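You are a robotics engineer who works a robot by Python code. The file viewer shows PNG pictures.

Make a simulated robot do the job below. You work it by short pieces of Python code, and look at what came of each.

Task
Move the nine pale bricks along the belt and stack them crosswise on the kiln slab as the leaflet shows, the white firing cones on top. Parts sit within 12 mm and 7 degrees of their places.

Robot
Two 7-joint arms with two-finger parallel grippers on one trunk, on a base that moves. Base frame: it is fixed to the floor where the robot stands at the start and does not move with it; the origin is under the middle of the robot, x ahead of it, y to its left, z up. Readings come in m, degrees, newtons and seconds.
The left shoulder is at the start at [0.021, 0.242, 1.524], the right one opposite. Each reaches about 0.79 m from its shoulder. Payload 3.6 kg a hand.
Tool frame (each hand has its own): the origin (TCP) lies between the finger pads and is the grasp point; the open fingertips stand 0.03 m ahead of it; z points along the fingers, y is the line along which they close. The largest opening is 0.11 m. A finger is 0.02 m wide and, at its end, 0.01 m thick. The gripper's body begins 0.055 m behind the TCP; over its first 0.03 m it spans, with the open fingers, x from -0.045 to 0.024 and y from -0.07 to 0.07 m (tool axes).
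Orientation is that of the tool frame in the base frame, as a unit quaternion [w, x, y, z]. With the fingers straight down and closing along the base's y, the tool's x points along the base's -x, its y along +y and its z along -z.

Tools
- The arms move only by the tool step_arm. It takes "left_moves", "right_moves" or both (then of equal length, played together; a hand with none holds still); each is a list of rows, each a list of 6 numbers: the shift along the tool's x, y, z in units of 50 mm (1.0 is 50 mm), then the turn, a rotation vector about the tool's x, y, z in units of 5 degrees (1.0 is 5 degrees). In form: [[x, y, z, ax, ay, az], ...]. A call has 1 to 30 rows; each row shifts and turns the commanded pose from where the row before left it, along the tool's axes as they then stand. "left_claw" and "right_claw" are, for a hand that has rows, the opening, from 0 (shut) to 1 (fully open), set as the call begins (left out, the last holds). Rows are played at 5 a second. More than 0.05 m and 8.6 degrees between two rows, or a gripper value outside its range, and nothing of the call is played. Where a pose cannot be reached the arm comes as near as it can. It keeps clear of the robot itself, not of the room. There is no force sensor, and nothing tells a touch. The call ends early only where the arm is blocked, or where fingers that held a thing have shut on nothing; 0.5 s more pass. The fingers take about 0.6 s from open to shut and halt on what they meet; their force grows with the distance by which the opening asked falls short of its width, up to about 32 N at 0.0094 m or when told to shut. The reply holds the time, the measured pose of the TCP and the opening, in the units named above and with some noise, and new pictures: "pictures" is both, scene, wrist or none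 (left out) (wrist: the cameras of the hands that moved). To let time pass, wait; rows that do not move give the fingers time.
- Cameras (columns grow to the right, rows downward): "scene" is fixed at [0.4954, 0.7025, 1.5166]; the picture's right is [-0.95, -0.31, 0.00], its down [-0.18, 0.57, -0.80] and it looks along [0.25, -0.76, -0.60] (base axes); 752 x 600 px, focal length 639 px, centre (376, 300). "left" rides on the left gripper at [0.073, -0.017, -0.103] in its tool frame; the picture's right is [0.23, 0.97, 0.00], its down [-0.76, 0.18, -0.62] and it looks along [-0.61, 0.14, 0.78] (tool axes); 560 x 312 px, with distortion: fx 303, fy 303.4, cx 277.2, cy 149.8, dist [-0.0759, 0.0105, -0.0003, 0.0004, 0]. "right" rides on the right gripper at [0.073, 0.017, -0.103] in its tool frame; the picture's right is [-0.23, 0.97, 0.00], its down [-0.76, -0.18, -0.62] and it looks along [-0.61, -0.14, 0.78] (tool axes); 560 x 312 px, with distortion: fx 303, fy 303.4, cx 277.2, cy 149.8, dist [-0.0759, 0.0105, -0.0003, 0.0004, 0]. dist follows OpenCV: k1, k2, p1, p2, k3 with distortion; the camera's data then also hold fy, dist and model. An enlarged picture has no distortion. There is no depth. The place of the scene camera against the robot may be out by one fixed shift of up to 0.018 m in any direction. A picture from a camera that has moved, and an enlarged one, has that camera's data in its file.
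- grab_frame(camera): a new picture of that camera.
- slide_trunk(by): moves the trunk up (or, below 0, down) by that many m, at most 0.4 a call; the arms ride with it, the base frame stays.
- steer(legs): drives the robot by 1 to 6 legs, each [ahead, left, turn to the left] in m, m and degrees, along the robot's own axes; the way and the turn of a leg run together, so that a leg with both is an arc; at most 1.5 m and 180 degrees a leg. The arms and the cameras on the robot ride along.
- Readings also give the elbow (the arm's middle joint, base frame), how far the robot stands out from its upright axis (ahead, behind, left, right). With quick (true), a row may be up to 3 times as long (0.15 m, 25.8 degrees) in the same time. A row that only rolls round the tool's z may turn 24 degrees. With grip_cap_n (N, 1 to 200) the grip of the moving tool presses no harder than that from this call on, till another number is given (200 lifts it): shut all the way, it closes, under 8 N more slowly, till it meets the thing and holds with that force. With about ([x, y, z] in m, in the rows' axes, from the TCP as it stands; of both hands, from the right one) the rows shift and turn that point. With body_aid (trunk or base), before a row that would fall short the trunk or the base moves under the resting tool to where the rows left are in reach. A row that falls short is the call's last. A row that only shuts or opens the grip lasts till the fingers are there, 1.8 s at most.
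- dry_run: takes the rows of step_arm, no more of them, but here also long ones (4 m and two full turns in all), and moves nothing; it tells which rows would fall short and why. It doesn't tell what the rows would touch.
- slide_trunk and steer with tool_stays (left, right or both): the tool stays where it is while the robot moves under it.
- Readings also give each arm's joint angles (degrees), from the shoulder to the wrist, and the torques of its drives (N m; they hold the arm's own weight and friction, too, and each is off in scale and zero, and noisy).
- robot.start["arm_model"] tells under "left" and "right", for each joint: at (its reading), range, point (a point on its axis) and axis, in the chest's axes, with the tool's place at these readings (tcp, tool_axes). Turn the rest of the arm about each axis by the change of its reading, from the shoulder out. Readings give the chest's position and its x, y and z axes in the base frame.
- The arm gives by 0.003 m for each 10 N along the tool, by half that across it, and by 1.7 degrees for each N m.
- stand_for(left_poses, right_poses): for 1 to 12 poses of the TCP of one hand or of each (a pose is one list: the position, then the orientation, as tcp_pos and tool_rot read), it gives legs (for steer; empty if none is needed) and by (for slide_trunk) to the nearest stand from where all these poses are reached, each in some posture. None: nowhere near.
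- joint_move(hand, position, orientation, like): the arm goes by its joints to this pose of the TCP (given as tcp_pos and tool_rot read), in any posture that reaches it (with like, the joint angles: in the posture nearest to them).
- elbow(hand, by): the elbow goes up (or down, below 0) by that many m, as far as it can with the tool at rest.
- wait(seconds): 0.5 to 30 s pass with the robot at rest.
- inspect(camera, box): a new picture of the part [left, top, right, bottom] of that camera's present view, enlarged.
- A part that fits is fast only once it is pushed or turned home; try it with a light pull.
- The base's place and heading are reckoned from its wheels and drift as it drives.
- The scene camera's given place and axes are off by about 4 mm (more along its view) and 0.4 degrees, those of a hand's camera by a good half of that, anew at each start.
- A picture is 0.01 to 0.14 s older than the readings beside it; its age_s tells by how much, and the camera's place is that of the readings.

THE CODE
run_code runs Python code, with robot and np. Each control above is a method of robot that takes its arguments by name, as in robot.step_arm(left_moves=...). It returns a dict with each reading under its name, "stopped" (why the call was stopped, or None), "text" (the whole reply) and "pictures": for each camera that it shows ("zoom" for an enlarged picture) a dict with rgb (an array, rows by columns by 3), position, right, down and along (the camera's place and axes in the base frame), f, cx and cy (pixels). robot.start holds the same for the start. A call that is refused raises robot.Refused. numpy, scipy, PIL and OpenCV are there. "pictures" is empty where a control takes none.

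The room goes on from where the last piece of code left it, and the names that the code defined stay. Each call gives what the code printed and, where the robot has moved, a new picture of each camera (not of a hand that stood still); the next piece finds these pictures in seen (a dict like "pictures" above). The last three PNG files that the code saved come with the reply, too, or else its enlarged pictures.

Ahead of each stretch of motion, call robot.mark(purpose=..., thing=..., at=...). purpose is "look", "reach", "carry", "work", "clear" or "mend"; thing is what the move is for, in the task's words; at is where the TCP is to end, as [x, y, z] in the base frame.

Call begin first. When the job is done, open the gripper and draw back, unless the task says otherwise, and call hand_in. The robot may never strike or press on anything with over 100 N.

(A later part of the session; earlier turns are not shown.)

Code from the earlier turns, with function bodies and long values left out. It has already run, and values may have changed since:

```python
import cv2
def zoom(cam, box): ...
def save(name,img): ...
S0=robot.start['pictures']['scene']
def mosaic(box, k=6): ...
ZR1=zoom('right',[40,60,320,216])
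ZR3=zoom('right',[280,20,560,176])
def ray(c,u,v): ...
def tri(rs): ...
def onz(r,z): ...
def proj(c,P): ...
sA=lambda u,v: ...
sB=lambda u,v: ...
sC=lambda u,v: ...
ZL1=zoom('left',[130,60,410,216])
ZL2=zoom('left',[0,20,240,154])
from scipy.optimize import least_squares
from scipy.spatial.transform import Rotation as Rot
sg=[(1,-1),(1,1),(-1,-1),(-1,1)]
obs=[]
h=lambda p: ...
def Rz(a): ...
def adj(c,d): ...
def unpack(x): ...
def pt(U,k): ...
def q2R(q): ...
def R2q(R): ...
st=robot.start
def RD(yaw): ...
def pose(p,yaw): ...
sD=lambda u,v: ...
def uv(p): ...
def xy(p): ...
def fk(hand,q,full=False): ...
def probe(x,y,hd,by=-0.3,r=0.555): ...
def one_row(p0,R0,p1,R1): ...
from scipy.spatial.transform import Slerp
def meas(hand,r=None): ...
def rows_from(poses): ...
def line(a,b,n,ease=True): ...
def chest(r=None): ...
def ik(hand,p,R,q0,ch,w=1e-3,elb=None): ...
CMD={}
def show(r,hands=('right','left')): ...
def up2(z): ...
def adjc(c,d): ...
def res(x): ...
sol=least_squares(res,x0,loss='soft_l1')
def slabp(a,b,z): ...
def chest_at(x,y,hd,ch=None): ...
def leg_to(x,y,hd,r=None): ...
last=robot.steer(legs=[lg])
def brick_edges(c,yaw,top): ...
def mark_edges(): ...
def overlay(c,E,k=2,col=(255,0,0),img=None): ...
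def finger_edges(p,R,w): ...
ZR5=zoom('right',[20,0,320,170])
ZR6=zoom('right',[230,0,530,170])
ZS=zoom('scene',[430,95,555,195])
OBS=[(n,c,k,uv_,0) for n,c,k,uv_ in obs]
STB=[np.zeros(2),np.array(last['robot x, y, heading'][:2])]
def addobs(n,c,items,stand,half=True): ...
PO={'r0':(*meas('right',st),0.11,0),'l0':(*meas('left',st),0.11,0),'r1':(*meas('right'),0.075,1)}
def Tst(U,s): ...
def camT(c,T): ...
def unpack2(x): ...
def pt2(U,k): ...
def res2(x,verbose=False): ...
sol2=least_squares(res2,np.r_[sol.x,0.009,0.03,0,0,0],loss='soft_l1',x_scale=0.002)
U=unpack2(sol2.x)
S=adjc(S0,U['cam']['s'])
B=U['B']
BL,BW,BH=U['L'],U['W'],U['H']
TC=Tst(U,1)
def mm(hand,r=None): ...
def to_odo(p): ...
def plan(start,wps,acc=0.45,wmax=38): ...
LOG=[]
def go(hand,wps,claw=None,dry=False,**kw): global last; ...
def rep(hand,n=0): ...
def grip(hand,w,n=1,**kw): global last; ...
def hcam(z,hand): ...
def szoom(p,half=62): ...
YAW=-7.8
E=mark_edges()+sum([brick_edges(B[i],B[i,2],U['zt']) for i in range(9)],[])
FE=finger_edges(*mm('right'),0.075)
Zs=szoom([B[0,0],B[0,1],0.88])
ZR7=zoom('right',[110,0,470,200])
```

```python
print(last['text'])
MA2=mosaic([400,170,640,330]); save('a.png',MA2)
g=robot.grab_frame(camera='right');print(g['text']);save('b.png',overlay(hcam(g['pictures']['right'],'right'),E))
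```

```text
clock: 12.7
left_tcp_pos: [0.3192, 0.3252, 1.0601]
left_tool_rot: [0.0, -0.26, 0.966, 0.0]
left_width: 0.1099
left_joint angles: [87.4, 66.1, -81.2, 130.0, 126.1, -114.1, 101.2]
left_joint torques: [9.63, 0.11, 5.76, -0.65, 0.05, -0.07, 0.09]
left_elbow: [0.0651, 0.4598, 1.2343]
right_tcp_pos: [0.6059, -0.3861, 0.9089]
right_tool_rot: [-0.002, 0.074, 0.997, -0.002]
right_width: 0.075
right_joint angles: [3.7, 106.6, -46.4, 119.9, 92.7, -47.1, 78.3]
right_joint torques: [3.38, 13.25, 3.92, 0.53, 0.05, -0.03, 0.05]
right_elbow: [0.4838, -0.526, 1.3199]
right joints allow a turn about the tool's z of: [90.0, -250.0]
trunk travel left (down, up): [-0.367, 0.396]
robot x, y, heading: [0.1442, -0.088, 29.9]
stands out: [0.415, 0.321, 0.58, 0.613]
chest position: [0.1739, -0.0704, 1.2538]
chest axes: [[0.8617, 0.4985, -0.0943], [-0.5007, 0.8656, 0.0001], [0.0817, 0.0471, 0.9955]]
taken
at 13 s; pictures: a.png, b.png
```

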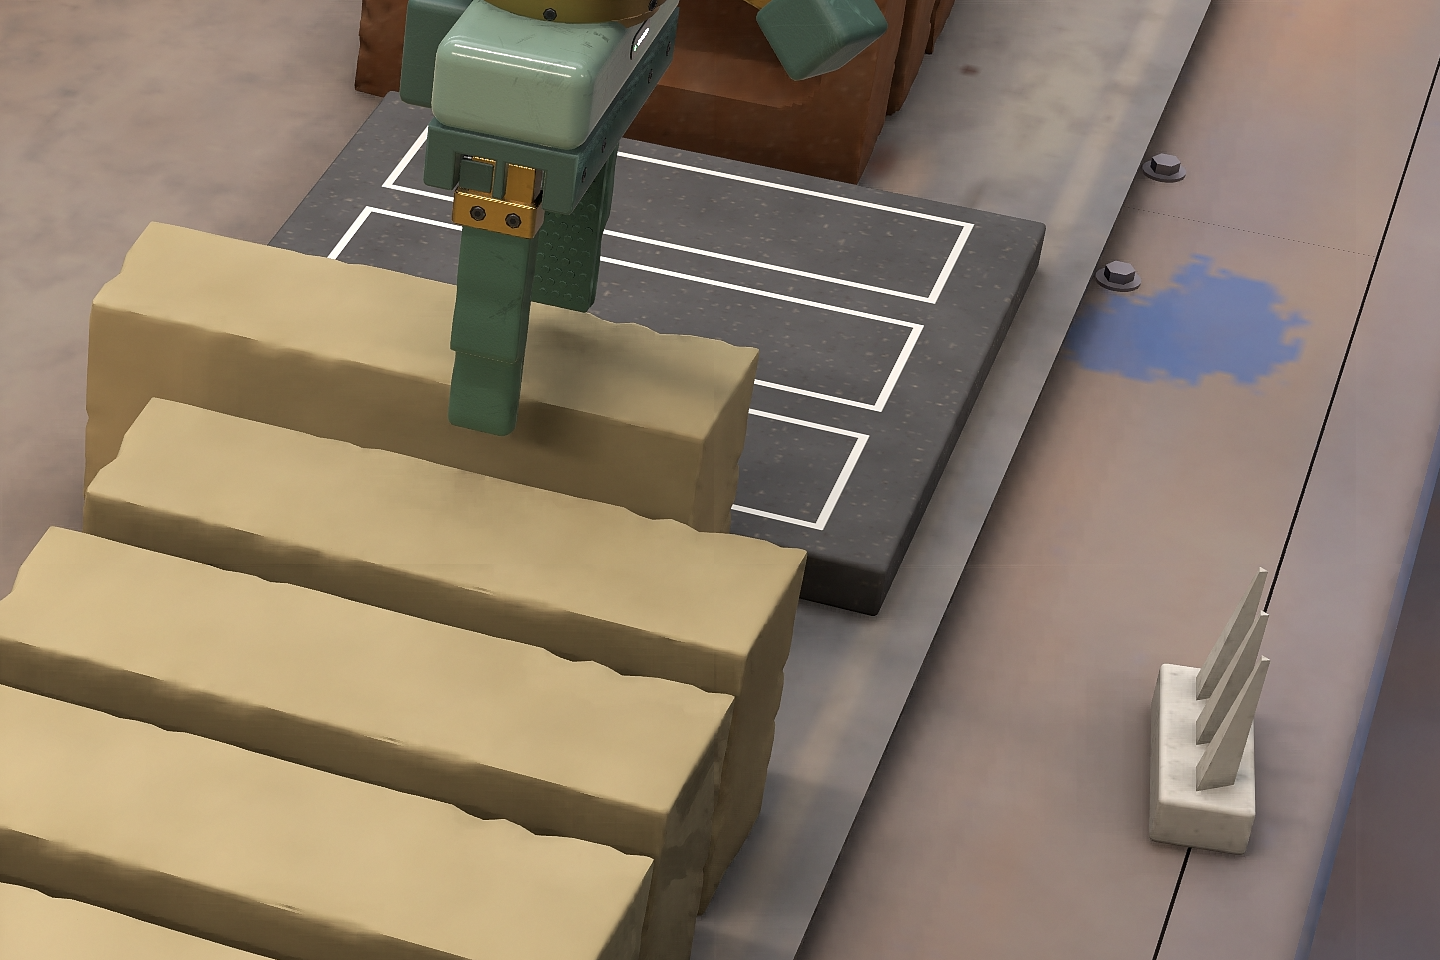

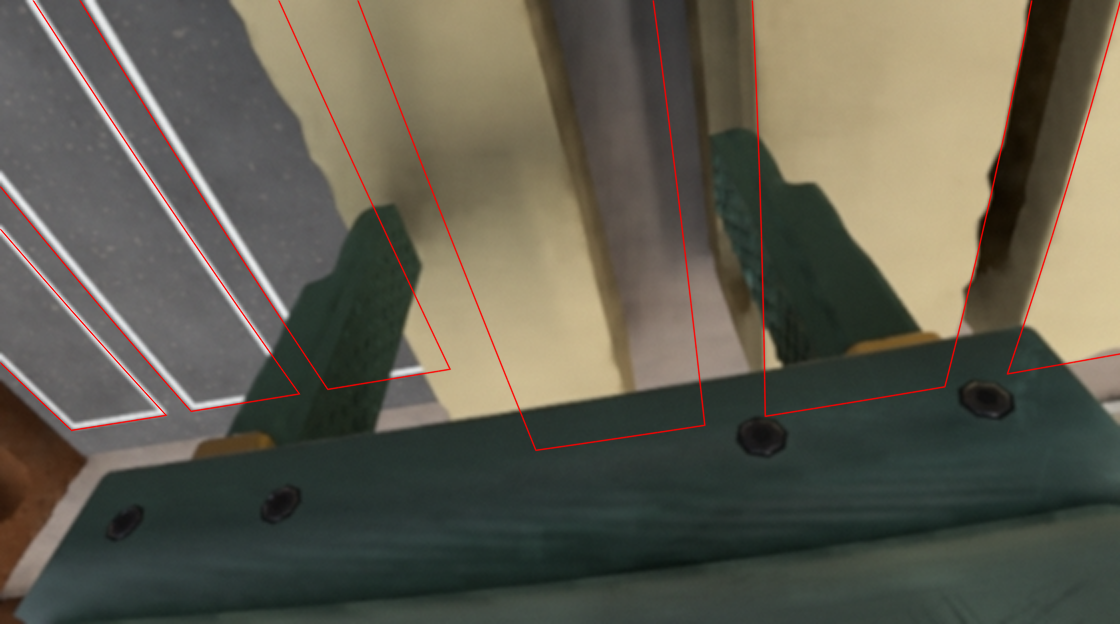

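```python
def fit_top(c,pts,z,signs=sg):
    P=np.array([onz(ray(c,*p),z)[:2] for p in pts]);Q=np.array([[s[0]*BL/2,s[1]*BW/2] for s in signs])
    a=P-P.mean(0);b=Q-Q.mean(0);th=np.arctan2((b[:,0]*a[:,1]-b[:,1]*a[:,0]).sum(),(a*b).sum())
    c0=P.mean(0)-Rz(th)[:2,:2]@Q.mean(0);return c0,th,(P-c0-Q@Rz(th)[:2,:2].T)*1000
old=fit_top(S,[sA(*p) for p in [(245,281),(186,365),(871,420),(815,514)]],U['zt'])
new=fit_top(S,[sA(*p) for p in [(152,222),(94,299),(759,349),(702,439)]],U['zt'])
print(old,new,np.degrees(old[1]),np.degrees(new[1]),uv(np.r_[new[0]-old[0],0]))
B=B.copy();B[0]=[*new[0],new[1]]
E=mark_edges()+sum([brick_edges(B[i],B[i,2],U['zt']) for i in range(9)],[])
save('b.png',overlay(hcam(ZR7,'right'),E+FE+brick_edges(B[0],B[0,2],U['zt']-BH)+brick_edges(B[1],B[1,2],U['zt']-BH)))
```

```text
(array([ 0.6115, -0.3802]), np.float64(-0.13643335987802616), array([[ 1.2929,  0.9709],
       [-1.2406, -0.947 ],
       [-1.226 ,  0.2815],
       [ 1.1738, -0.3054]])) (array([ 0.6512, -0.4131]), np.float64(-0.12655909490742992), array([[ 1.3276,  2.079 ],
       [-0.9651, -2.0198],
       [-1.4224, -0.0252],
       [ 1.0599, -0.0339]])) -7.817055705800398 -7.251301997191365 [ 0.0439 -0.0271  0.    ]
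at 13 s; pictures: b.png
```

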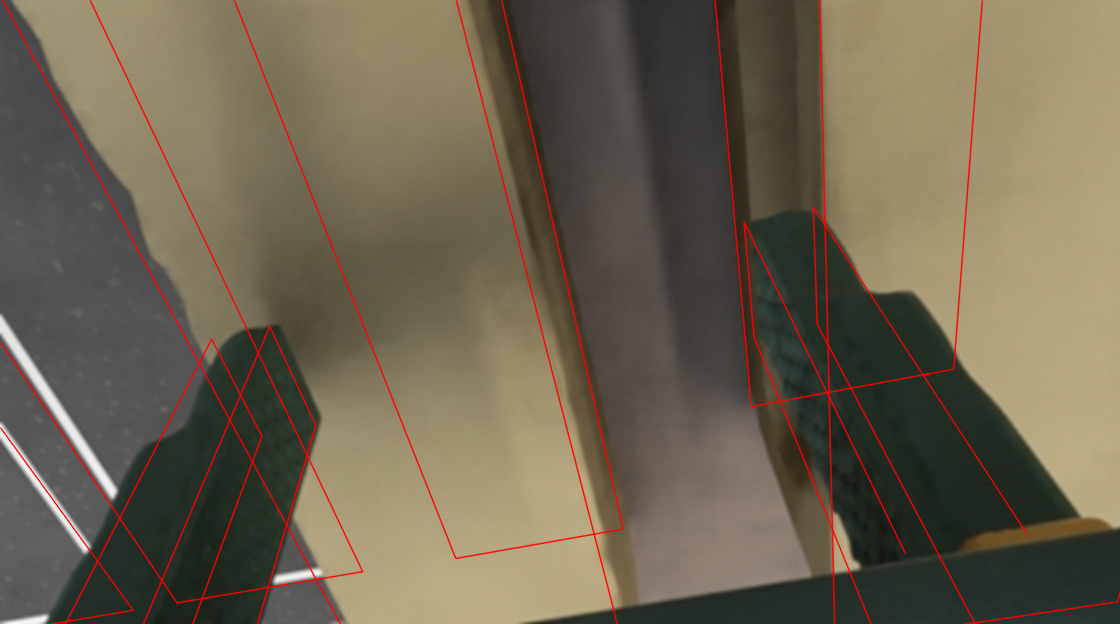

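```python
B[0]=[0.6514,-0.4119,np.radians(-7.4)]
robot.mark(purpose='reach',thing='first pale brick',at=to_odo([B[0,0],B[0,1],0.864]))
go('right',[([B[0,0],B[0,1],0.908],RD(-7.4),0.15,0)],claw=0.083)
def check(hand,i,w):
    E=mark_edges()+sum([brick_edges(B[j],B[j,2],U['zt']) for j in range(i,min(i+2,9))],[])
    FE=finger_edges(*mm(hand),w)
    save('a.png',overlay(szoom([B[i,0],B[i,1],0.88],80),E+FE,k=1.5))
    z=zoom(hand,[90,0,470,212]);save('b.png',overlay(hcam(z,hand),E+FE));return z
_=check('right',0,0.083)
```

```text
t 14.1 n 4 at [ 0.6516 -0.414   0.9063] err mm [ 0.2 -2.1 -1.7] deg [-0.22  0.24 -0.13] w 0.0831 
   q [4.5, 104.8, -45.7, 108.5, 104.5, -48.6, 62.9] tq [3.6, 14.25, 4.71, -0.62, -0.06, -0.06, 0.08] el [0.4834, -0.5252, 1.3113] cz 1.2538 [0.1442, -0.088, 30.0]
at 14 s; pictures: scene, right, a.png, b.png
```

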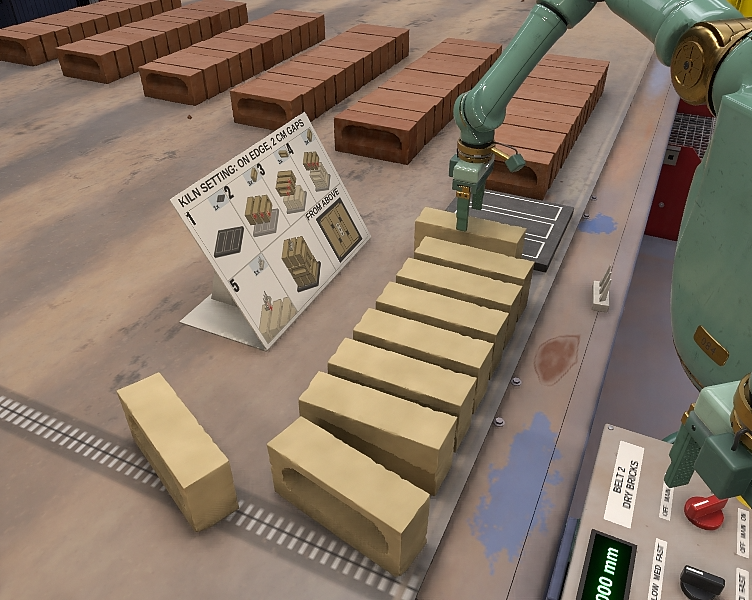

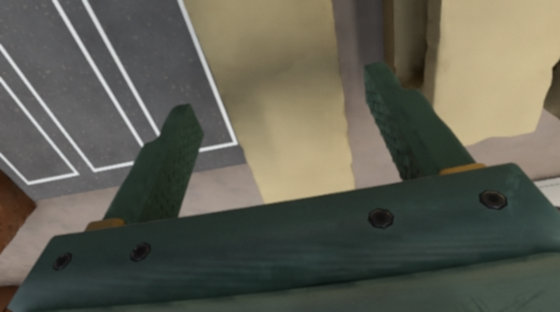

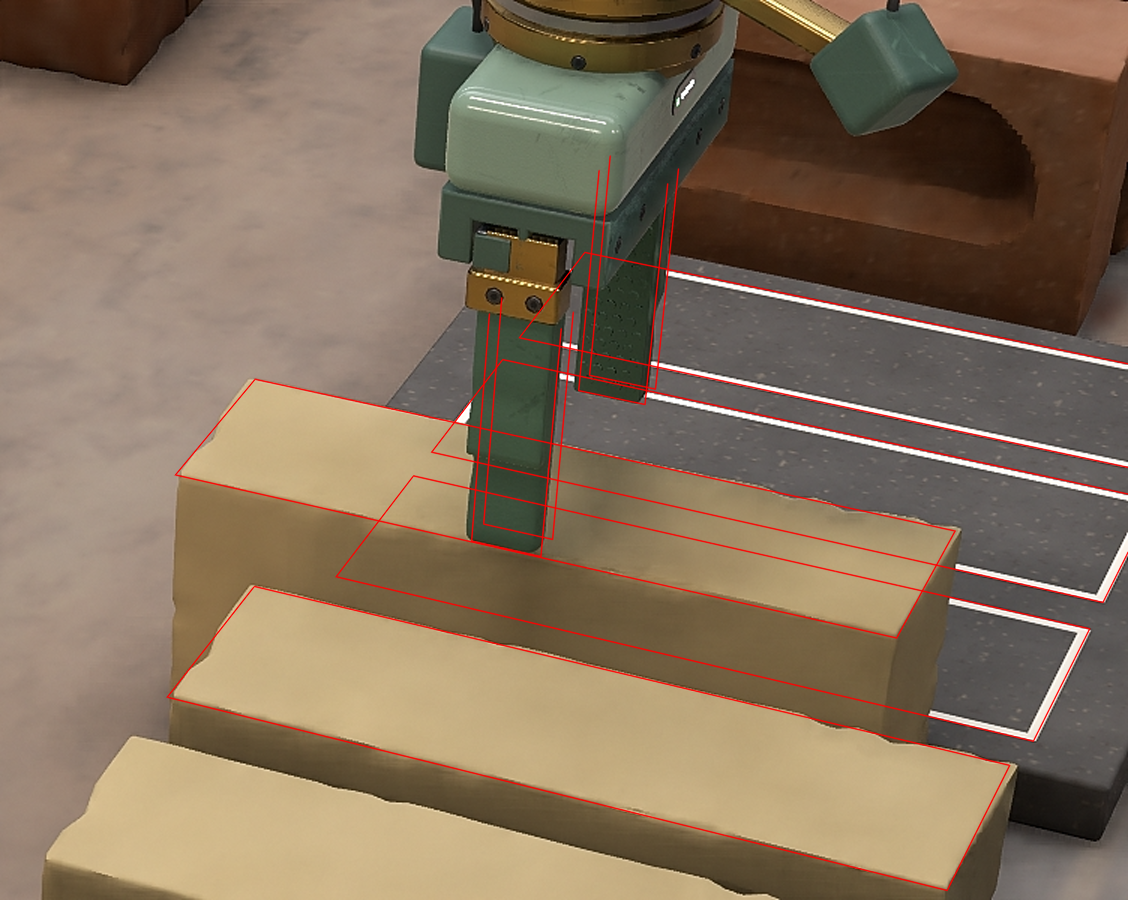

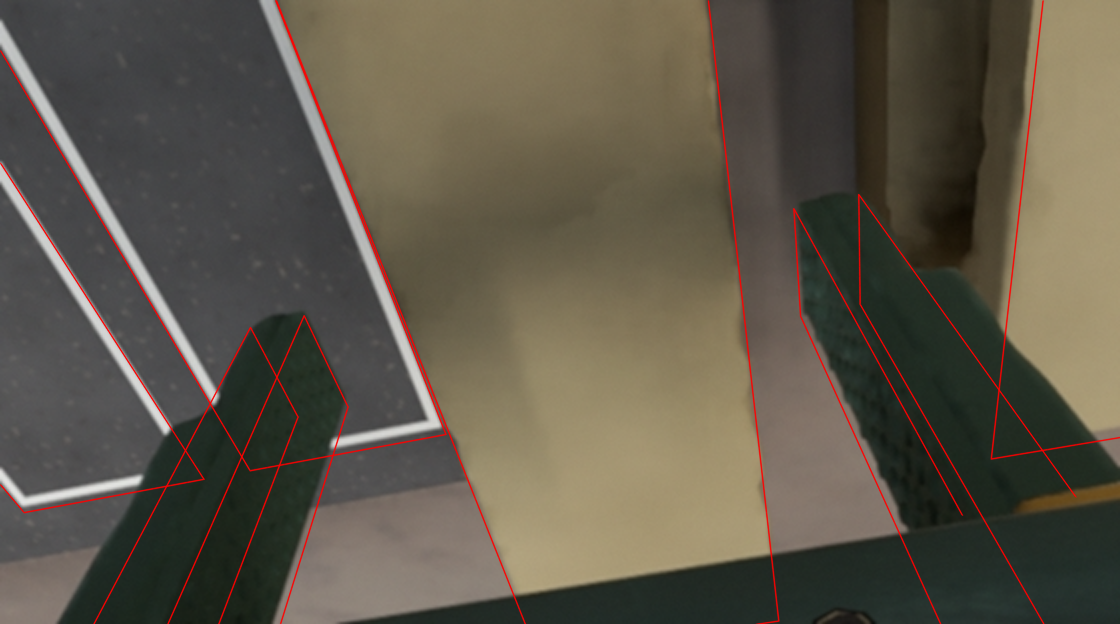

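```python
ZG=0.865
go('right',[([B[0,0],B[0,1],ZG],RD(-7.4),0.08,0)])
grip('right',0)
robot.mark(purpose='carry',thing='first pale brick',at=to_odo(slabp(0,-0.085,ZG+0.02)))
go('right',[([B[0,0],B[0,1]+0.002,ZG+0.055],RD(-7.4),0.08,0)])
def held_edges(hand,dz=0):
    p,R=mm(hand);cs=[(1,1),(1,-1),(-1,-1),(-1,1)];P=lambda a,b,k:p+R@[a*BL/2,b*BW/2,k*BH+dz]
    return [(P(*cs[i],k),P(*cs[(i+1)%4],k)) for i in range(4) for k in(0,1)]
save('a.png',overlay(szoom(mm('right')[0]-[0,0,0.04],80),held_edges('right'),k=1.5))
```

```text
t 15.3 n 4 at [ 0.6507 -0.4119  0.8645] err mm [-0.7  0.  -0.5] deg [-0.1   0.24 -0.13] w 0.0831 
   q [2.5, 97.1, -44.5, 104.1, 98.1, -49.4, 65.2] tq [3.83, 15.47, 4.3, 0.12, -0.06, 0.07, 0.08] el [0.4848, -0.5289, 1.2695] cz 1.2538 [0.1442, -0.088, 30.0]
t 16.3 n 0 at [ 0.6508 -0.4117  0.8649] err mm [-0.6  0.2 -0.1] deg [-0.11  0.12  0.21] w 0.0638 
   q [2.5, 97.1, -44.4, 104.1, 98.3, -49.6, 64.5] tq [4.13, 15.75, 4.48, -1.16, -0.4, -0.32, 0.21] el [0.4848, -0.5289, 1.2695] cz 1.2538 [0.1442, -0.088, 30.0]
t 18.5 n 5 at [ 0.6505 -0.4103  0.9211] err mm [-0.9 -0.4  1.1] deg [-0.1   0.24  0.1 ] w 0.0638 
   q [4.9, 107.8, -45.5, 111.0, 106.1, -48.5, 62.9] tq [7.97, 21.26, 8.88, -1.55, 0.11, -0.04, 0.01] el [0.4822, -0.5226, 1.3267] cz 1.2542 [0.1442, -0.088, 30.0]
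at 18 s; pictures: scene, right, a.png
```

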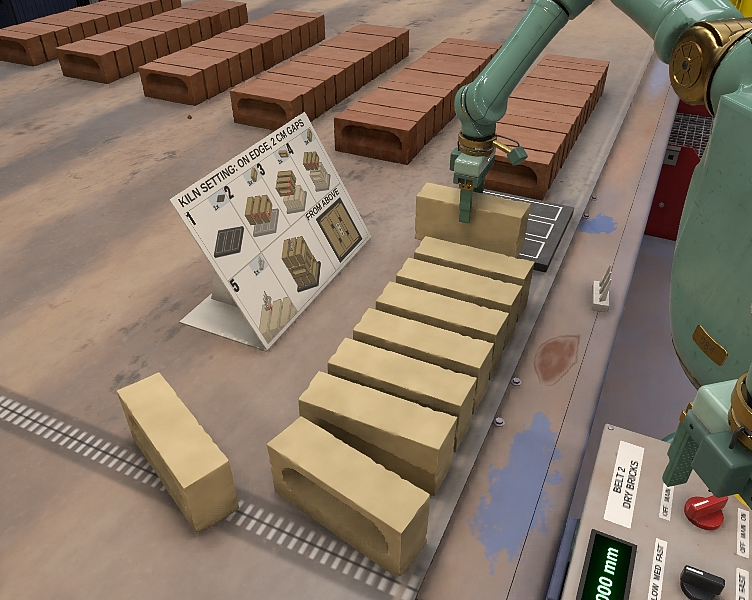

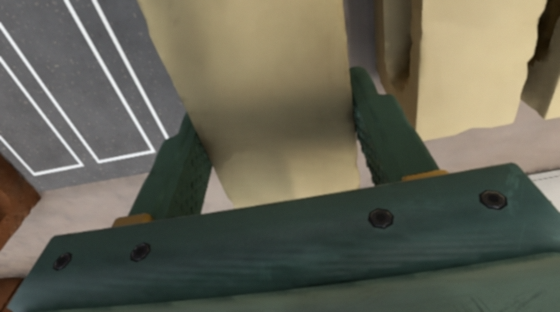

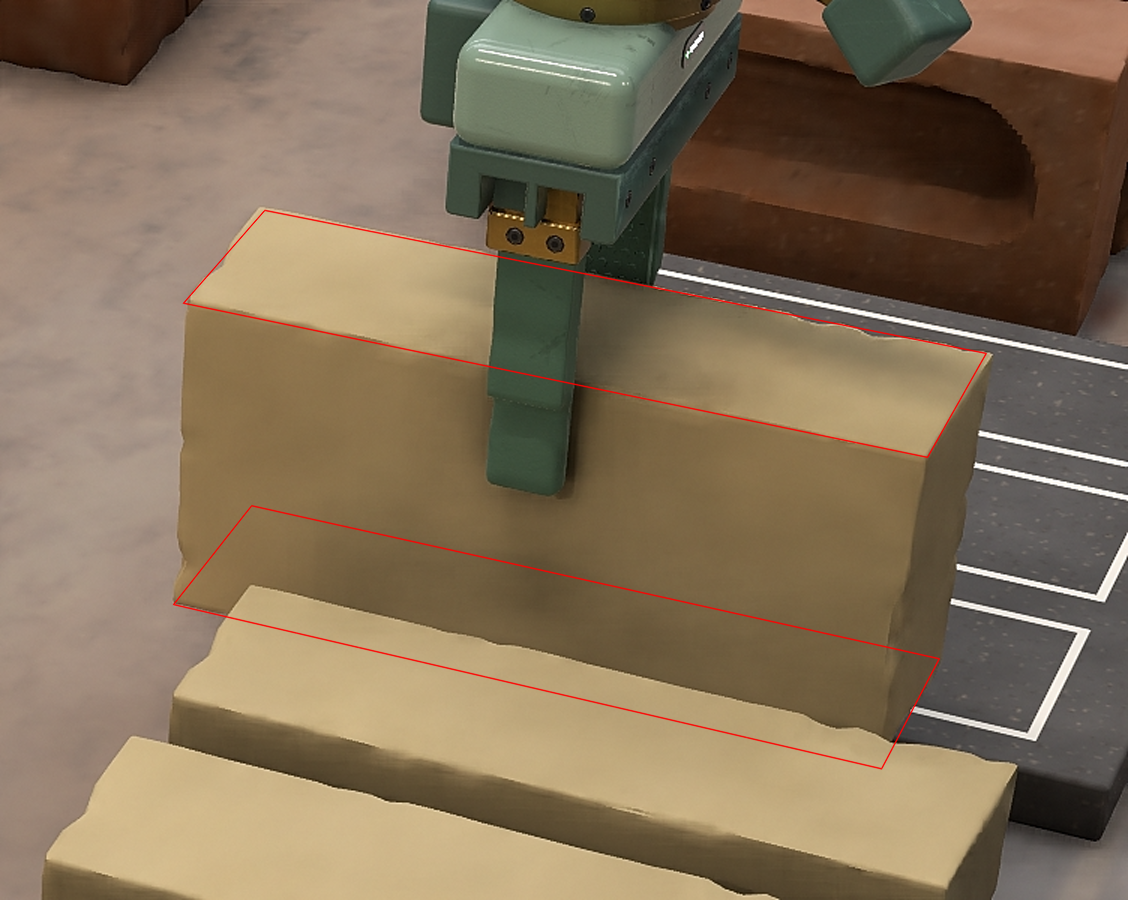

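```python
PITCH=0.0853;YAW=-7.8
go('right',[(slabp(0,-PITCH,0.92),RD(YAW),0.18,0.02),(slabp(0,-PITCH,0.897),RD(YAW),0.07,0.001),(slabp(0,-PITCH,0.8855),RD(YAW),0.03,0)])
save('a.png',overlay(szoom(mm('right')[0]-[0,0,0.05],70),held_edges('right'),k=1.5))
```

```text
t 21.3 n 13 at [ 0.5928 -0.6708  0.8855] err mm [ 0.4 -1.3  0. ] deg [-0.1   0.24 -0.07] w 0.0638 
   q [47.3, 106.5, -107.9, 73.5, 148.6, -44.1, -9.0] tq [-0.65, 22.4, 5.49, -5.75, -0.07, -0.08, 0.12] el [0.4248, -0.5601, 1.2913] cz 1.2536 [0.1442, -0.088, 30.0]
at 21 s; pictures: scene, right, a.png
```

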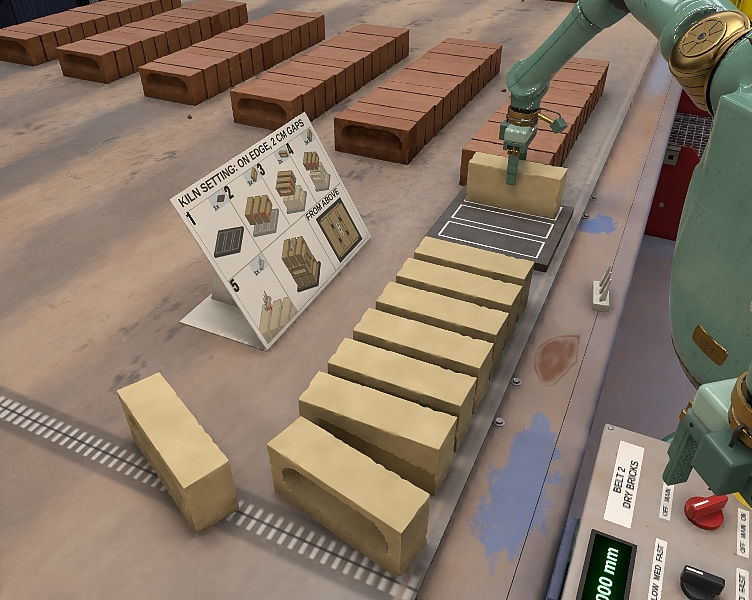

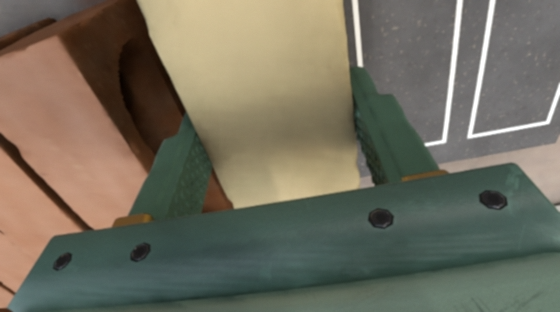

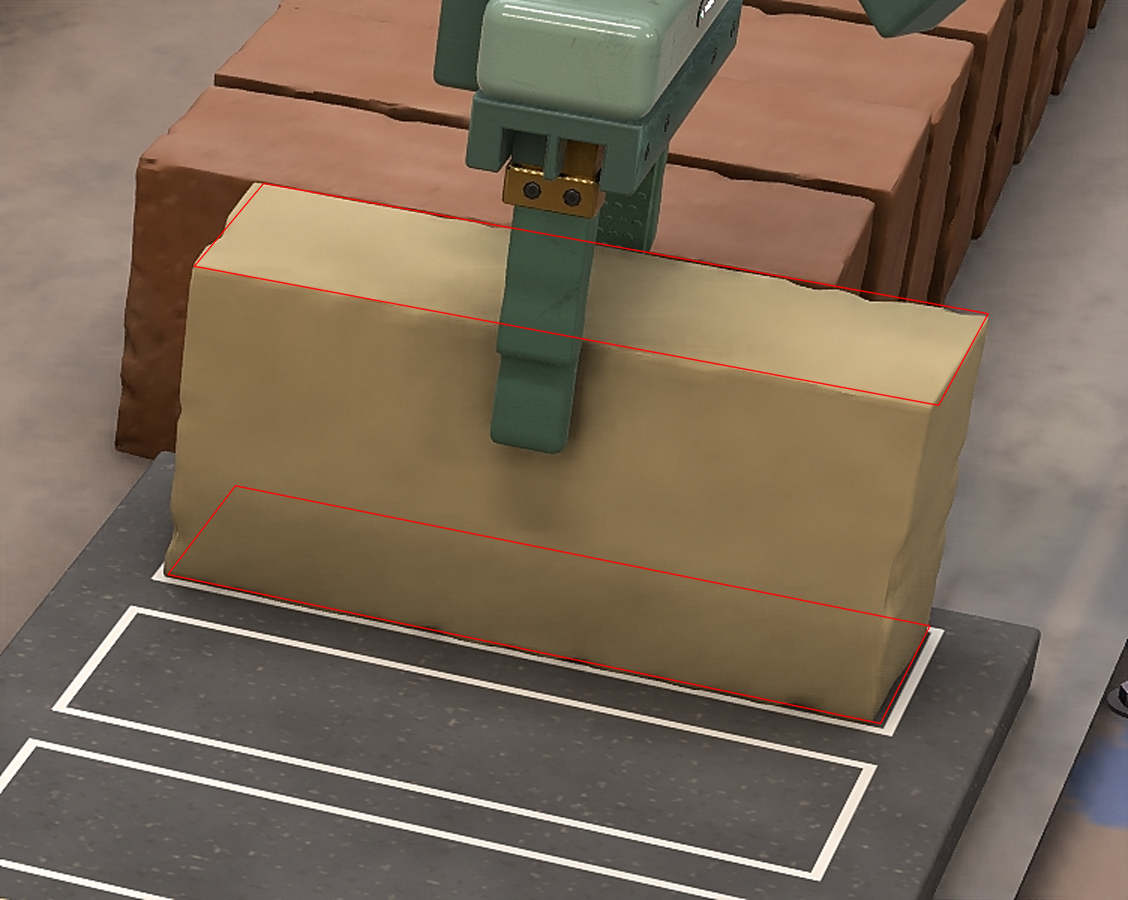

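```python
def gcols(hand,r):
    q=r[hand+'_joint angles'];P,RT,pts,axs=fk(hand,q,True);up=chest(r)[1].T@[0,0,1]
    def col(p,n): return np.array([axs[j]@np.cross(p-pts[j],up) if j<n else 0 for j in range(4)])
    return np.stack([col(pts[3],3),col(pts[5],4),col(P,4)],1)
def gfit(hand,rs):
    A=np.vstack([np.c_[gcols(hand,r),np.eye(4)] for r in rs]);b=np.concatenate([r[hand+'_joint torques'][:4] for r in rs])
    A=np.vstack([A,np.c_[np.zeros((4,3)),np.eye(4)]]);b=np.r_[b,np.zeros(4)]
    x=np.linalg.lstsq(A,b,rcond=None)[0];print(x,np.std(A@x-b));return x
GW={'right':gfit('right',[st]+LOG[:3])}
def load(hand,r=None):
    r=r or last;C=gcols(hand,r);e=np.array(r[hand+'_joint torques'][:4])-np.c_[C,np.eye(4)]@GW[hand];return round(float(C[:,2]@e/(C[:,2]@C[:,2])),1)
print([load('right',r) for r in LOG])
```

```text
[  30.5174  446.6394 -429.3009   -0.6249   -0.0109    0.1145    0.2407] 0.2971953453852682
[-1.0, -0.7, 1.0, 1.6, 21.7, 24.5]
at 21 s; pictures: none, as the robot has not moved
```

```python
def gfit(hand,rs):
    A=np.vstack([np.c_[gcols(hand,r),np.eye(4)] for r in rs]);b=np.concatenate([r[hand+'_joint torques'][:4] for r in rs])
    A=np.vstack([A,np.c_[np.zeros((4,3)),np.eye(4)],[0,0,1,0,0,0,0]]);b=np.r_[b,np.zeros(4),4]
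    x=np.linalg.lstsq(A,b,rcond=None)[0];print(x,np.std(A@x-b));return x
GW={'right':gfit('right',[st]+LOG[:3])}
go('right',[(slabp(0,-PITCH,0.8835),RD(YAW),0.02,0)]);print(load('right'))
```

```text
[30.0896 13.779   3.9997 -0.634   0.0213  0.1177  0.191 ] 0.29954375863660926
t 21.6 n 1 at [ 0.5921 -0.6688  0.8851] err mm [-0.2  0.7  1.6] deg [-0.1   0.24 -0.07] w 0.0638 
   q [47.2, 106.4, -107.9, 73.5, 148.6, -44.1, -9.0] tq [-0.17, 20.23, 4.23, -5.17, 0.15, -0.33, 0.13] el [0.4234, -0.5584, 1.292] cz 1.2537 [0.1442, -0.088, 30.0]
18.4
at 22 s; pictures: scene
```

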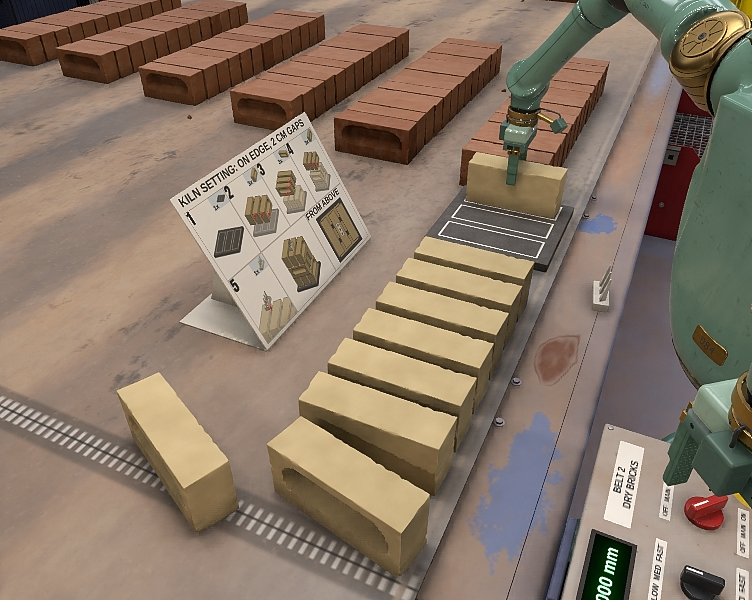

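```python
names=['first','second','third','fourth','fifth','sixth','seventh','eighth','ninth']
WO=0.0745
def release(hand,i,up=0.05,w=WO):
    p,R=CMD[hand];robot.mark(purpose='clear',thing=names[i]+' pale brick',at=to_odo(p+[0,0,up]))
    grip(hand,w);go(hand,[(p+[0,0,up],R,0.12,0)])
def reach(hand,i,w=WO,via=()):
    p,R=CMD[hand];Rb=RD(YAW if i<7 else np.degrees(B[i,2]))
    robot.mark(purpose='reach',thing=names[i]+' pale brick',at=to_odo([B[i,0],B[i,1],ZG]))
    go(hand,list(via)+[([B[i,0],B[i,1],0.935],Rb,0.22,0.025),([B[i,0],B[i,1],0.907],Rb,0.1,0)],claw=w)
    return check(hand,i,w)
release('right',0)
_=reach('right',1);print(load('right'))
```

```text
t 23.1 n 0 at [ 0.5929 -0.6691  0.8839] err mm [0.6 0.4 0.4] deg [-0.1   0.24 -0.07] w 0.0748 
   q [47.7, 105.6, -108.8, 72.5, 149.4, -44.1, -9.8] tq [-0.64, 14.04, 2.66, -3.06, 0.0, -0.05, 0.03] el [0.4218, -0.5603, 1.2883] cz 1.253 [0.1442, -0.088, 30.0]
t 24.3 n 4 at [ 0.593  -0.6699  0.9347] err mm [ 0.7 -0.4  1.2] deg [-0.1   0.24 -0.07] w 0.0748 
   q [44.7, 113.0, -100.3, 77.9, 146.0, -50.1, -4.5] tq [-0.91, 14.18, 3.49, -3.39, 0.06, -0.11, 0.0] el [0.404, -0.563, 1.3225] cz 1.253 [0.1442, -0.088, 30.0]
t 27.2 n 12 at [ 0.6197 -0.2969  0.9076] err mm [-3.4 -0.3  0.6] deg [-0.1   0.24 -0.07] w 0.0748 
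   q [9.9, 88.3, -35.6, 121.5, 92.9, -76.9, 96.8] tq [4.37, 12.93, 5.13, 1.69, -0.07, 0.06, 0.03] el [0.489, -0.5285, 1.2296] cz 1.2546 [0.1442, -0.088, 30.0]
-0.0
at 27 s; pictures: scene, right, a.png, b.png
```

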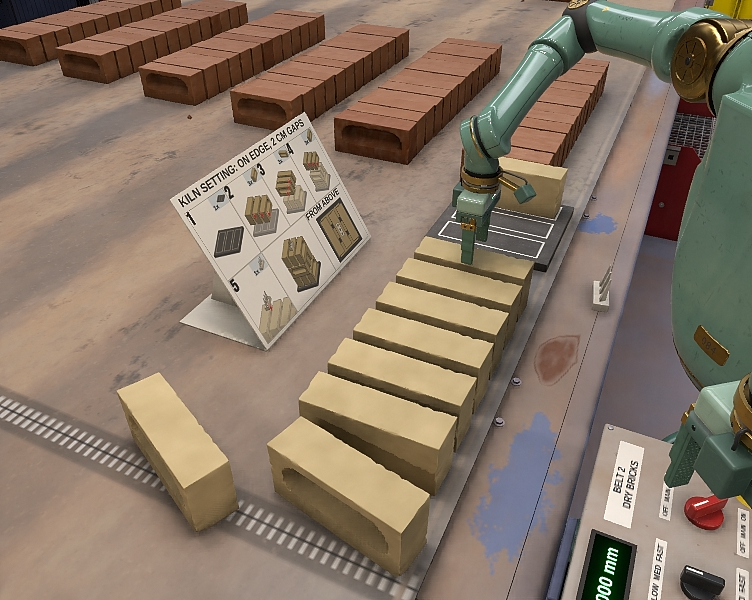

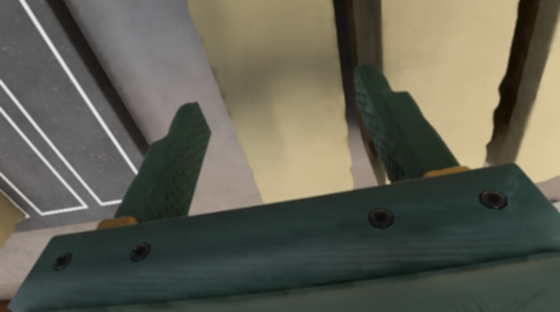

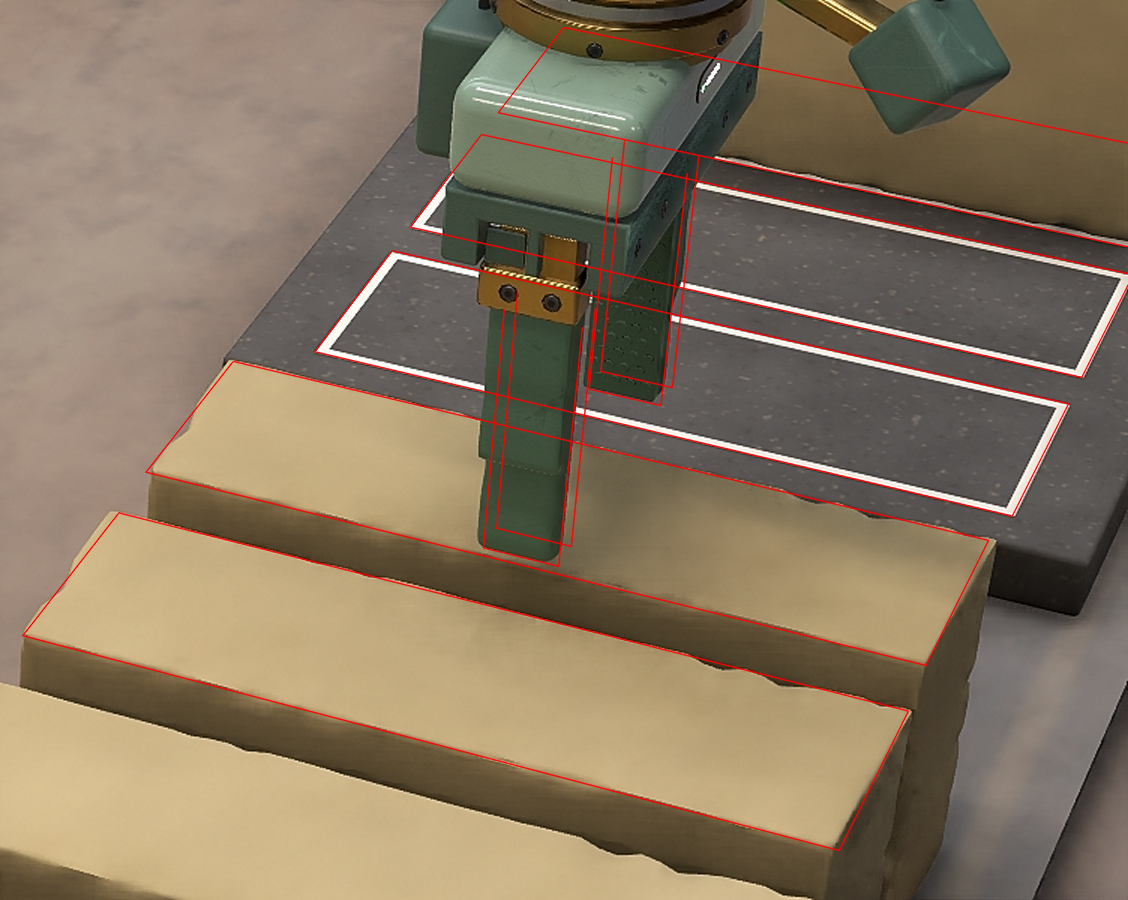

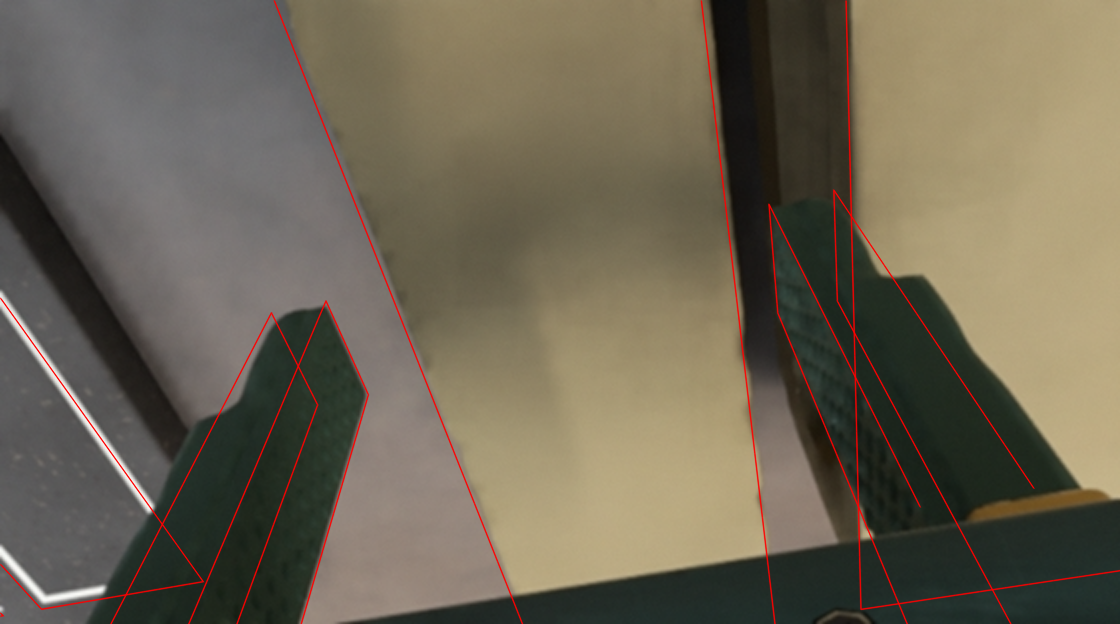

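```python
def take(hand,i,dv=0.0005):
    p,R=CMD[hand];go(hand,[(np.array([B[i,0],B[i,1],ZG])+xy([0,dv,0]),R,0.07,0)])
    l=load(hand) if hand in GW else 0
    assert l>-7,l
    grip(hand,0);assert 0.06<last[hand+'_width']<0.067
def carry1(i,b):
    robot.mark(purpose='carry',thing=names[i]+' pale brick',at=to_odo(slabp(-0.001,b,0.885)))
    p,R=CMD['right']
    go('right',[(p+xy([0,-0.006,0.055]),R,0.1,0.022),(slabp(-0.001,b,0.92),RD(YAW),0.18,0.02),(slabp(-0.001,b,0.895),RD(YAW),0.07,0.001),(slabp(-0.001,b,0.8828),RD(YAW),0.03,0)])
    print('load',load('right'))
    save('a.png',overlay(szoom(mm('right')[0]-[0,0,0.05],70),held_edges('right'),k=1.5))
take('right',1);carry1(1,0)
```

```text
t 28.3 n 4 at [ 0.6218 -0.2948  0.8676] err mm [-1.4  1.2  2.6] deg [0.35 0.09 0.15] w 0.0744 
   q [8.6, 81.9, -37.1, 116.4, 87.1, -75.7, 94.9] tq [3.02, 11.28, 3.83, 1.44, -0.08, -0.09, 0.08] el [0.4873, -0.5232, 1.1929] cz 1.2543 [0.1442, -0.088, 29.9]
t 29.3 n 0 at [ 0.6216 -0.2948  0.8673] err mm [-1.6  1.3  2.3] deg [ 0.46 -0.03  0.04] w 0.0636 
   q [8.4, 82.0, -37.2, 116.6, 86.7, -75.3, 94.9] tq [3.91, 12.1, 4.52, 1.18, -0.35, 0.1, -0.03] el [0.4873, -0.5232, 1.1929] cz 1.2542 [0.1442, -0.088, 30.0]
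t 32.8 n 16 at [ 0.6032 -0.5865  0.8871] err mm [ 0.1 -1.7  4.3] deg [ 0.11 -0.12  0.15] w 0.0636 
   q [28.8, 108.5, -88.5, 91.1, 132.3, -34.8, 10.8] tq [1.51, 19.52, 4.93, -2.34, -0.02, 0.62, 0.19] el [0.4377, -0.5537, 1.3188] cz 1.2536 [0.1442, -0.088, 29.9]
load 11.4
at 33 s; pictures: scene, right, a.png
```

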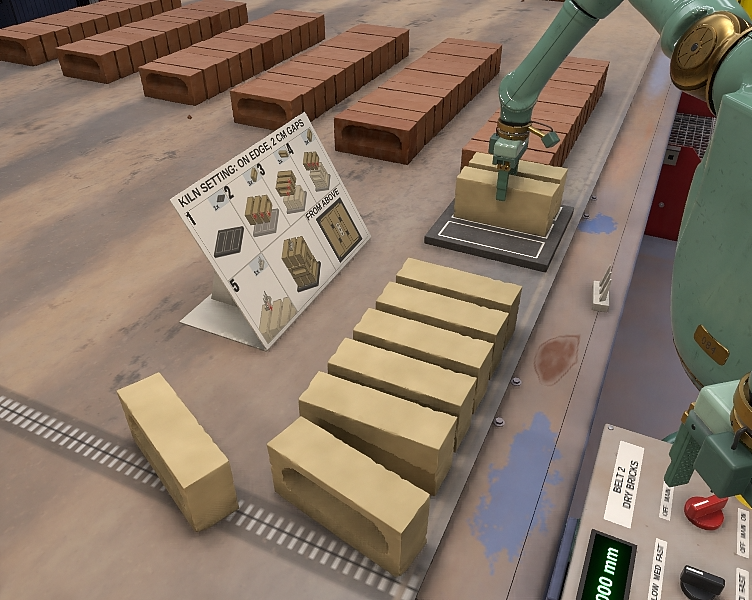

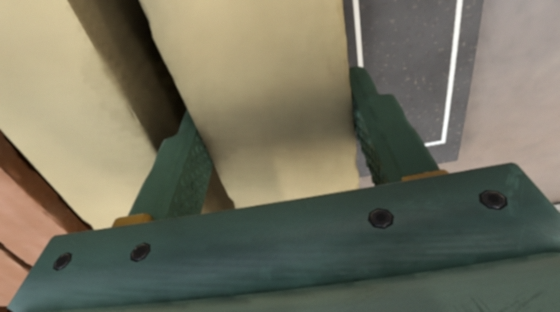

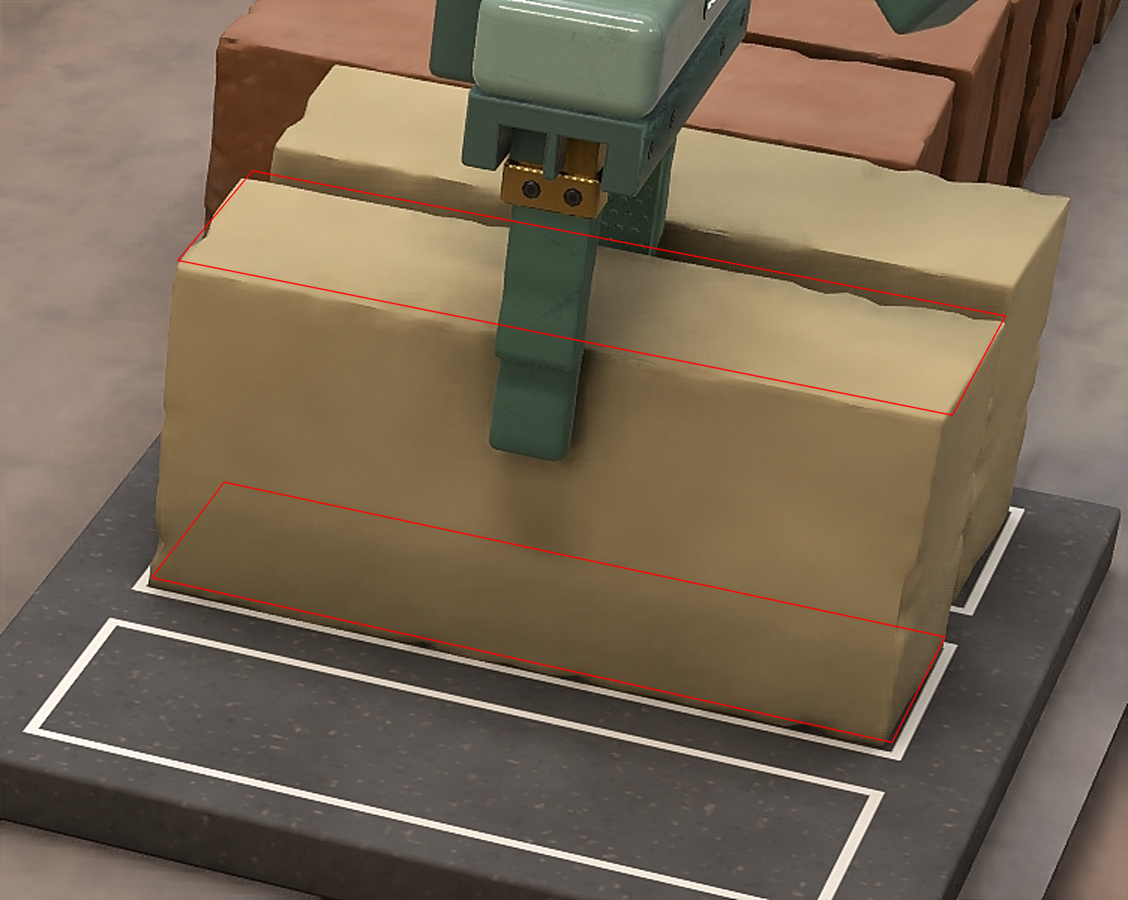

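```python
ZG=0.868
def release(hand,i,up=0.05,w=0.072):
    p,R=CMD[hand];robot.mark(purpose='clear',thing=names[i]+' pale brick',at=to_odo(p+[0,0,up]))
    dz=mm(hand)[0][2]-p[2]-0.0015
    if dz>0.0015: go(hand,[(p+[0,0,dz],R,0.008,0)],claw=w)
    if last[hand+'_width']<w-0.003: grip(hand,w)
    go(hand,[(CMD[hand][0]+[0,0,up],R,0.12,0)])
release('right',1)
_=reach('right',2);print(load('right'))
```

```text
t 33.8 n 2 at [ 0.6022 -0.5842  0.8862] err mm [-0.8  0.6  0.6] deg [ 0.11 -0.12  0.15] w 0.0718 
   q [28.8, 108.5, -88.7, 91.2, 132.3, -34.5, 10.7] tq [0.26, 15.68, 2.89, -1.96, -0.03, -0.01, 0.06] el [0.4403, -0.5502, 1.3202] cz 1.2547 [0.1442, -0.088, 30.0]
t 35.0 n 4 at [ 0.6018 -0.5834  0.9362] err mm [-1.2  1.4  0.6] deg [ 0.11 -0.12  0.15] w 0.0718 
   q [29.2, 116.0, -85.4, 96.1, 134.2, -39.8, 12.0] tq [0.43, 16.06, 2.97, -2.29, 0.07, -0.07, 0.04] el [0.4214, -0.5475, 1.357] cz 1.2547 [0.1442, -0.088, 30.0]
t 37.8 n 12 at [ 0.6315 -0.214   0.9077] err mm [-1.6 -0.3  0.7] deg [0.   0.   0.15] w 0.0747 
   q [17.4, 63.2, -27.7, 118.5, 96.3, -110.7, 112.1] tq [6.04, 10.28, 5.82, 3.15, 0.02, 0.1, -0.02] el [0.4981, -0.4794, 1.1099] cz 1.2545 [0.1442, -0.088, 30.0]
0.3
at 38 s; pictures: scene, right, a.png, b.png
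```

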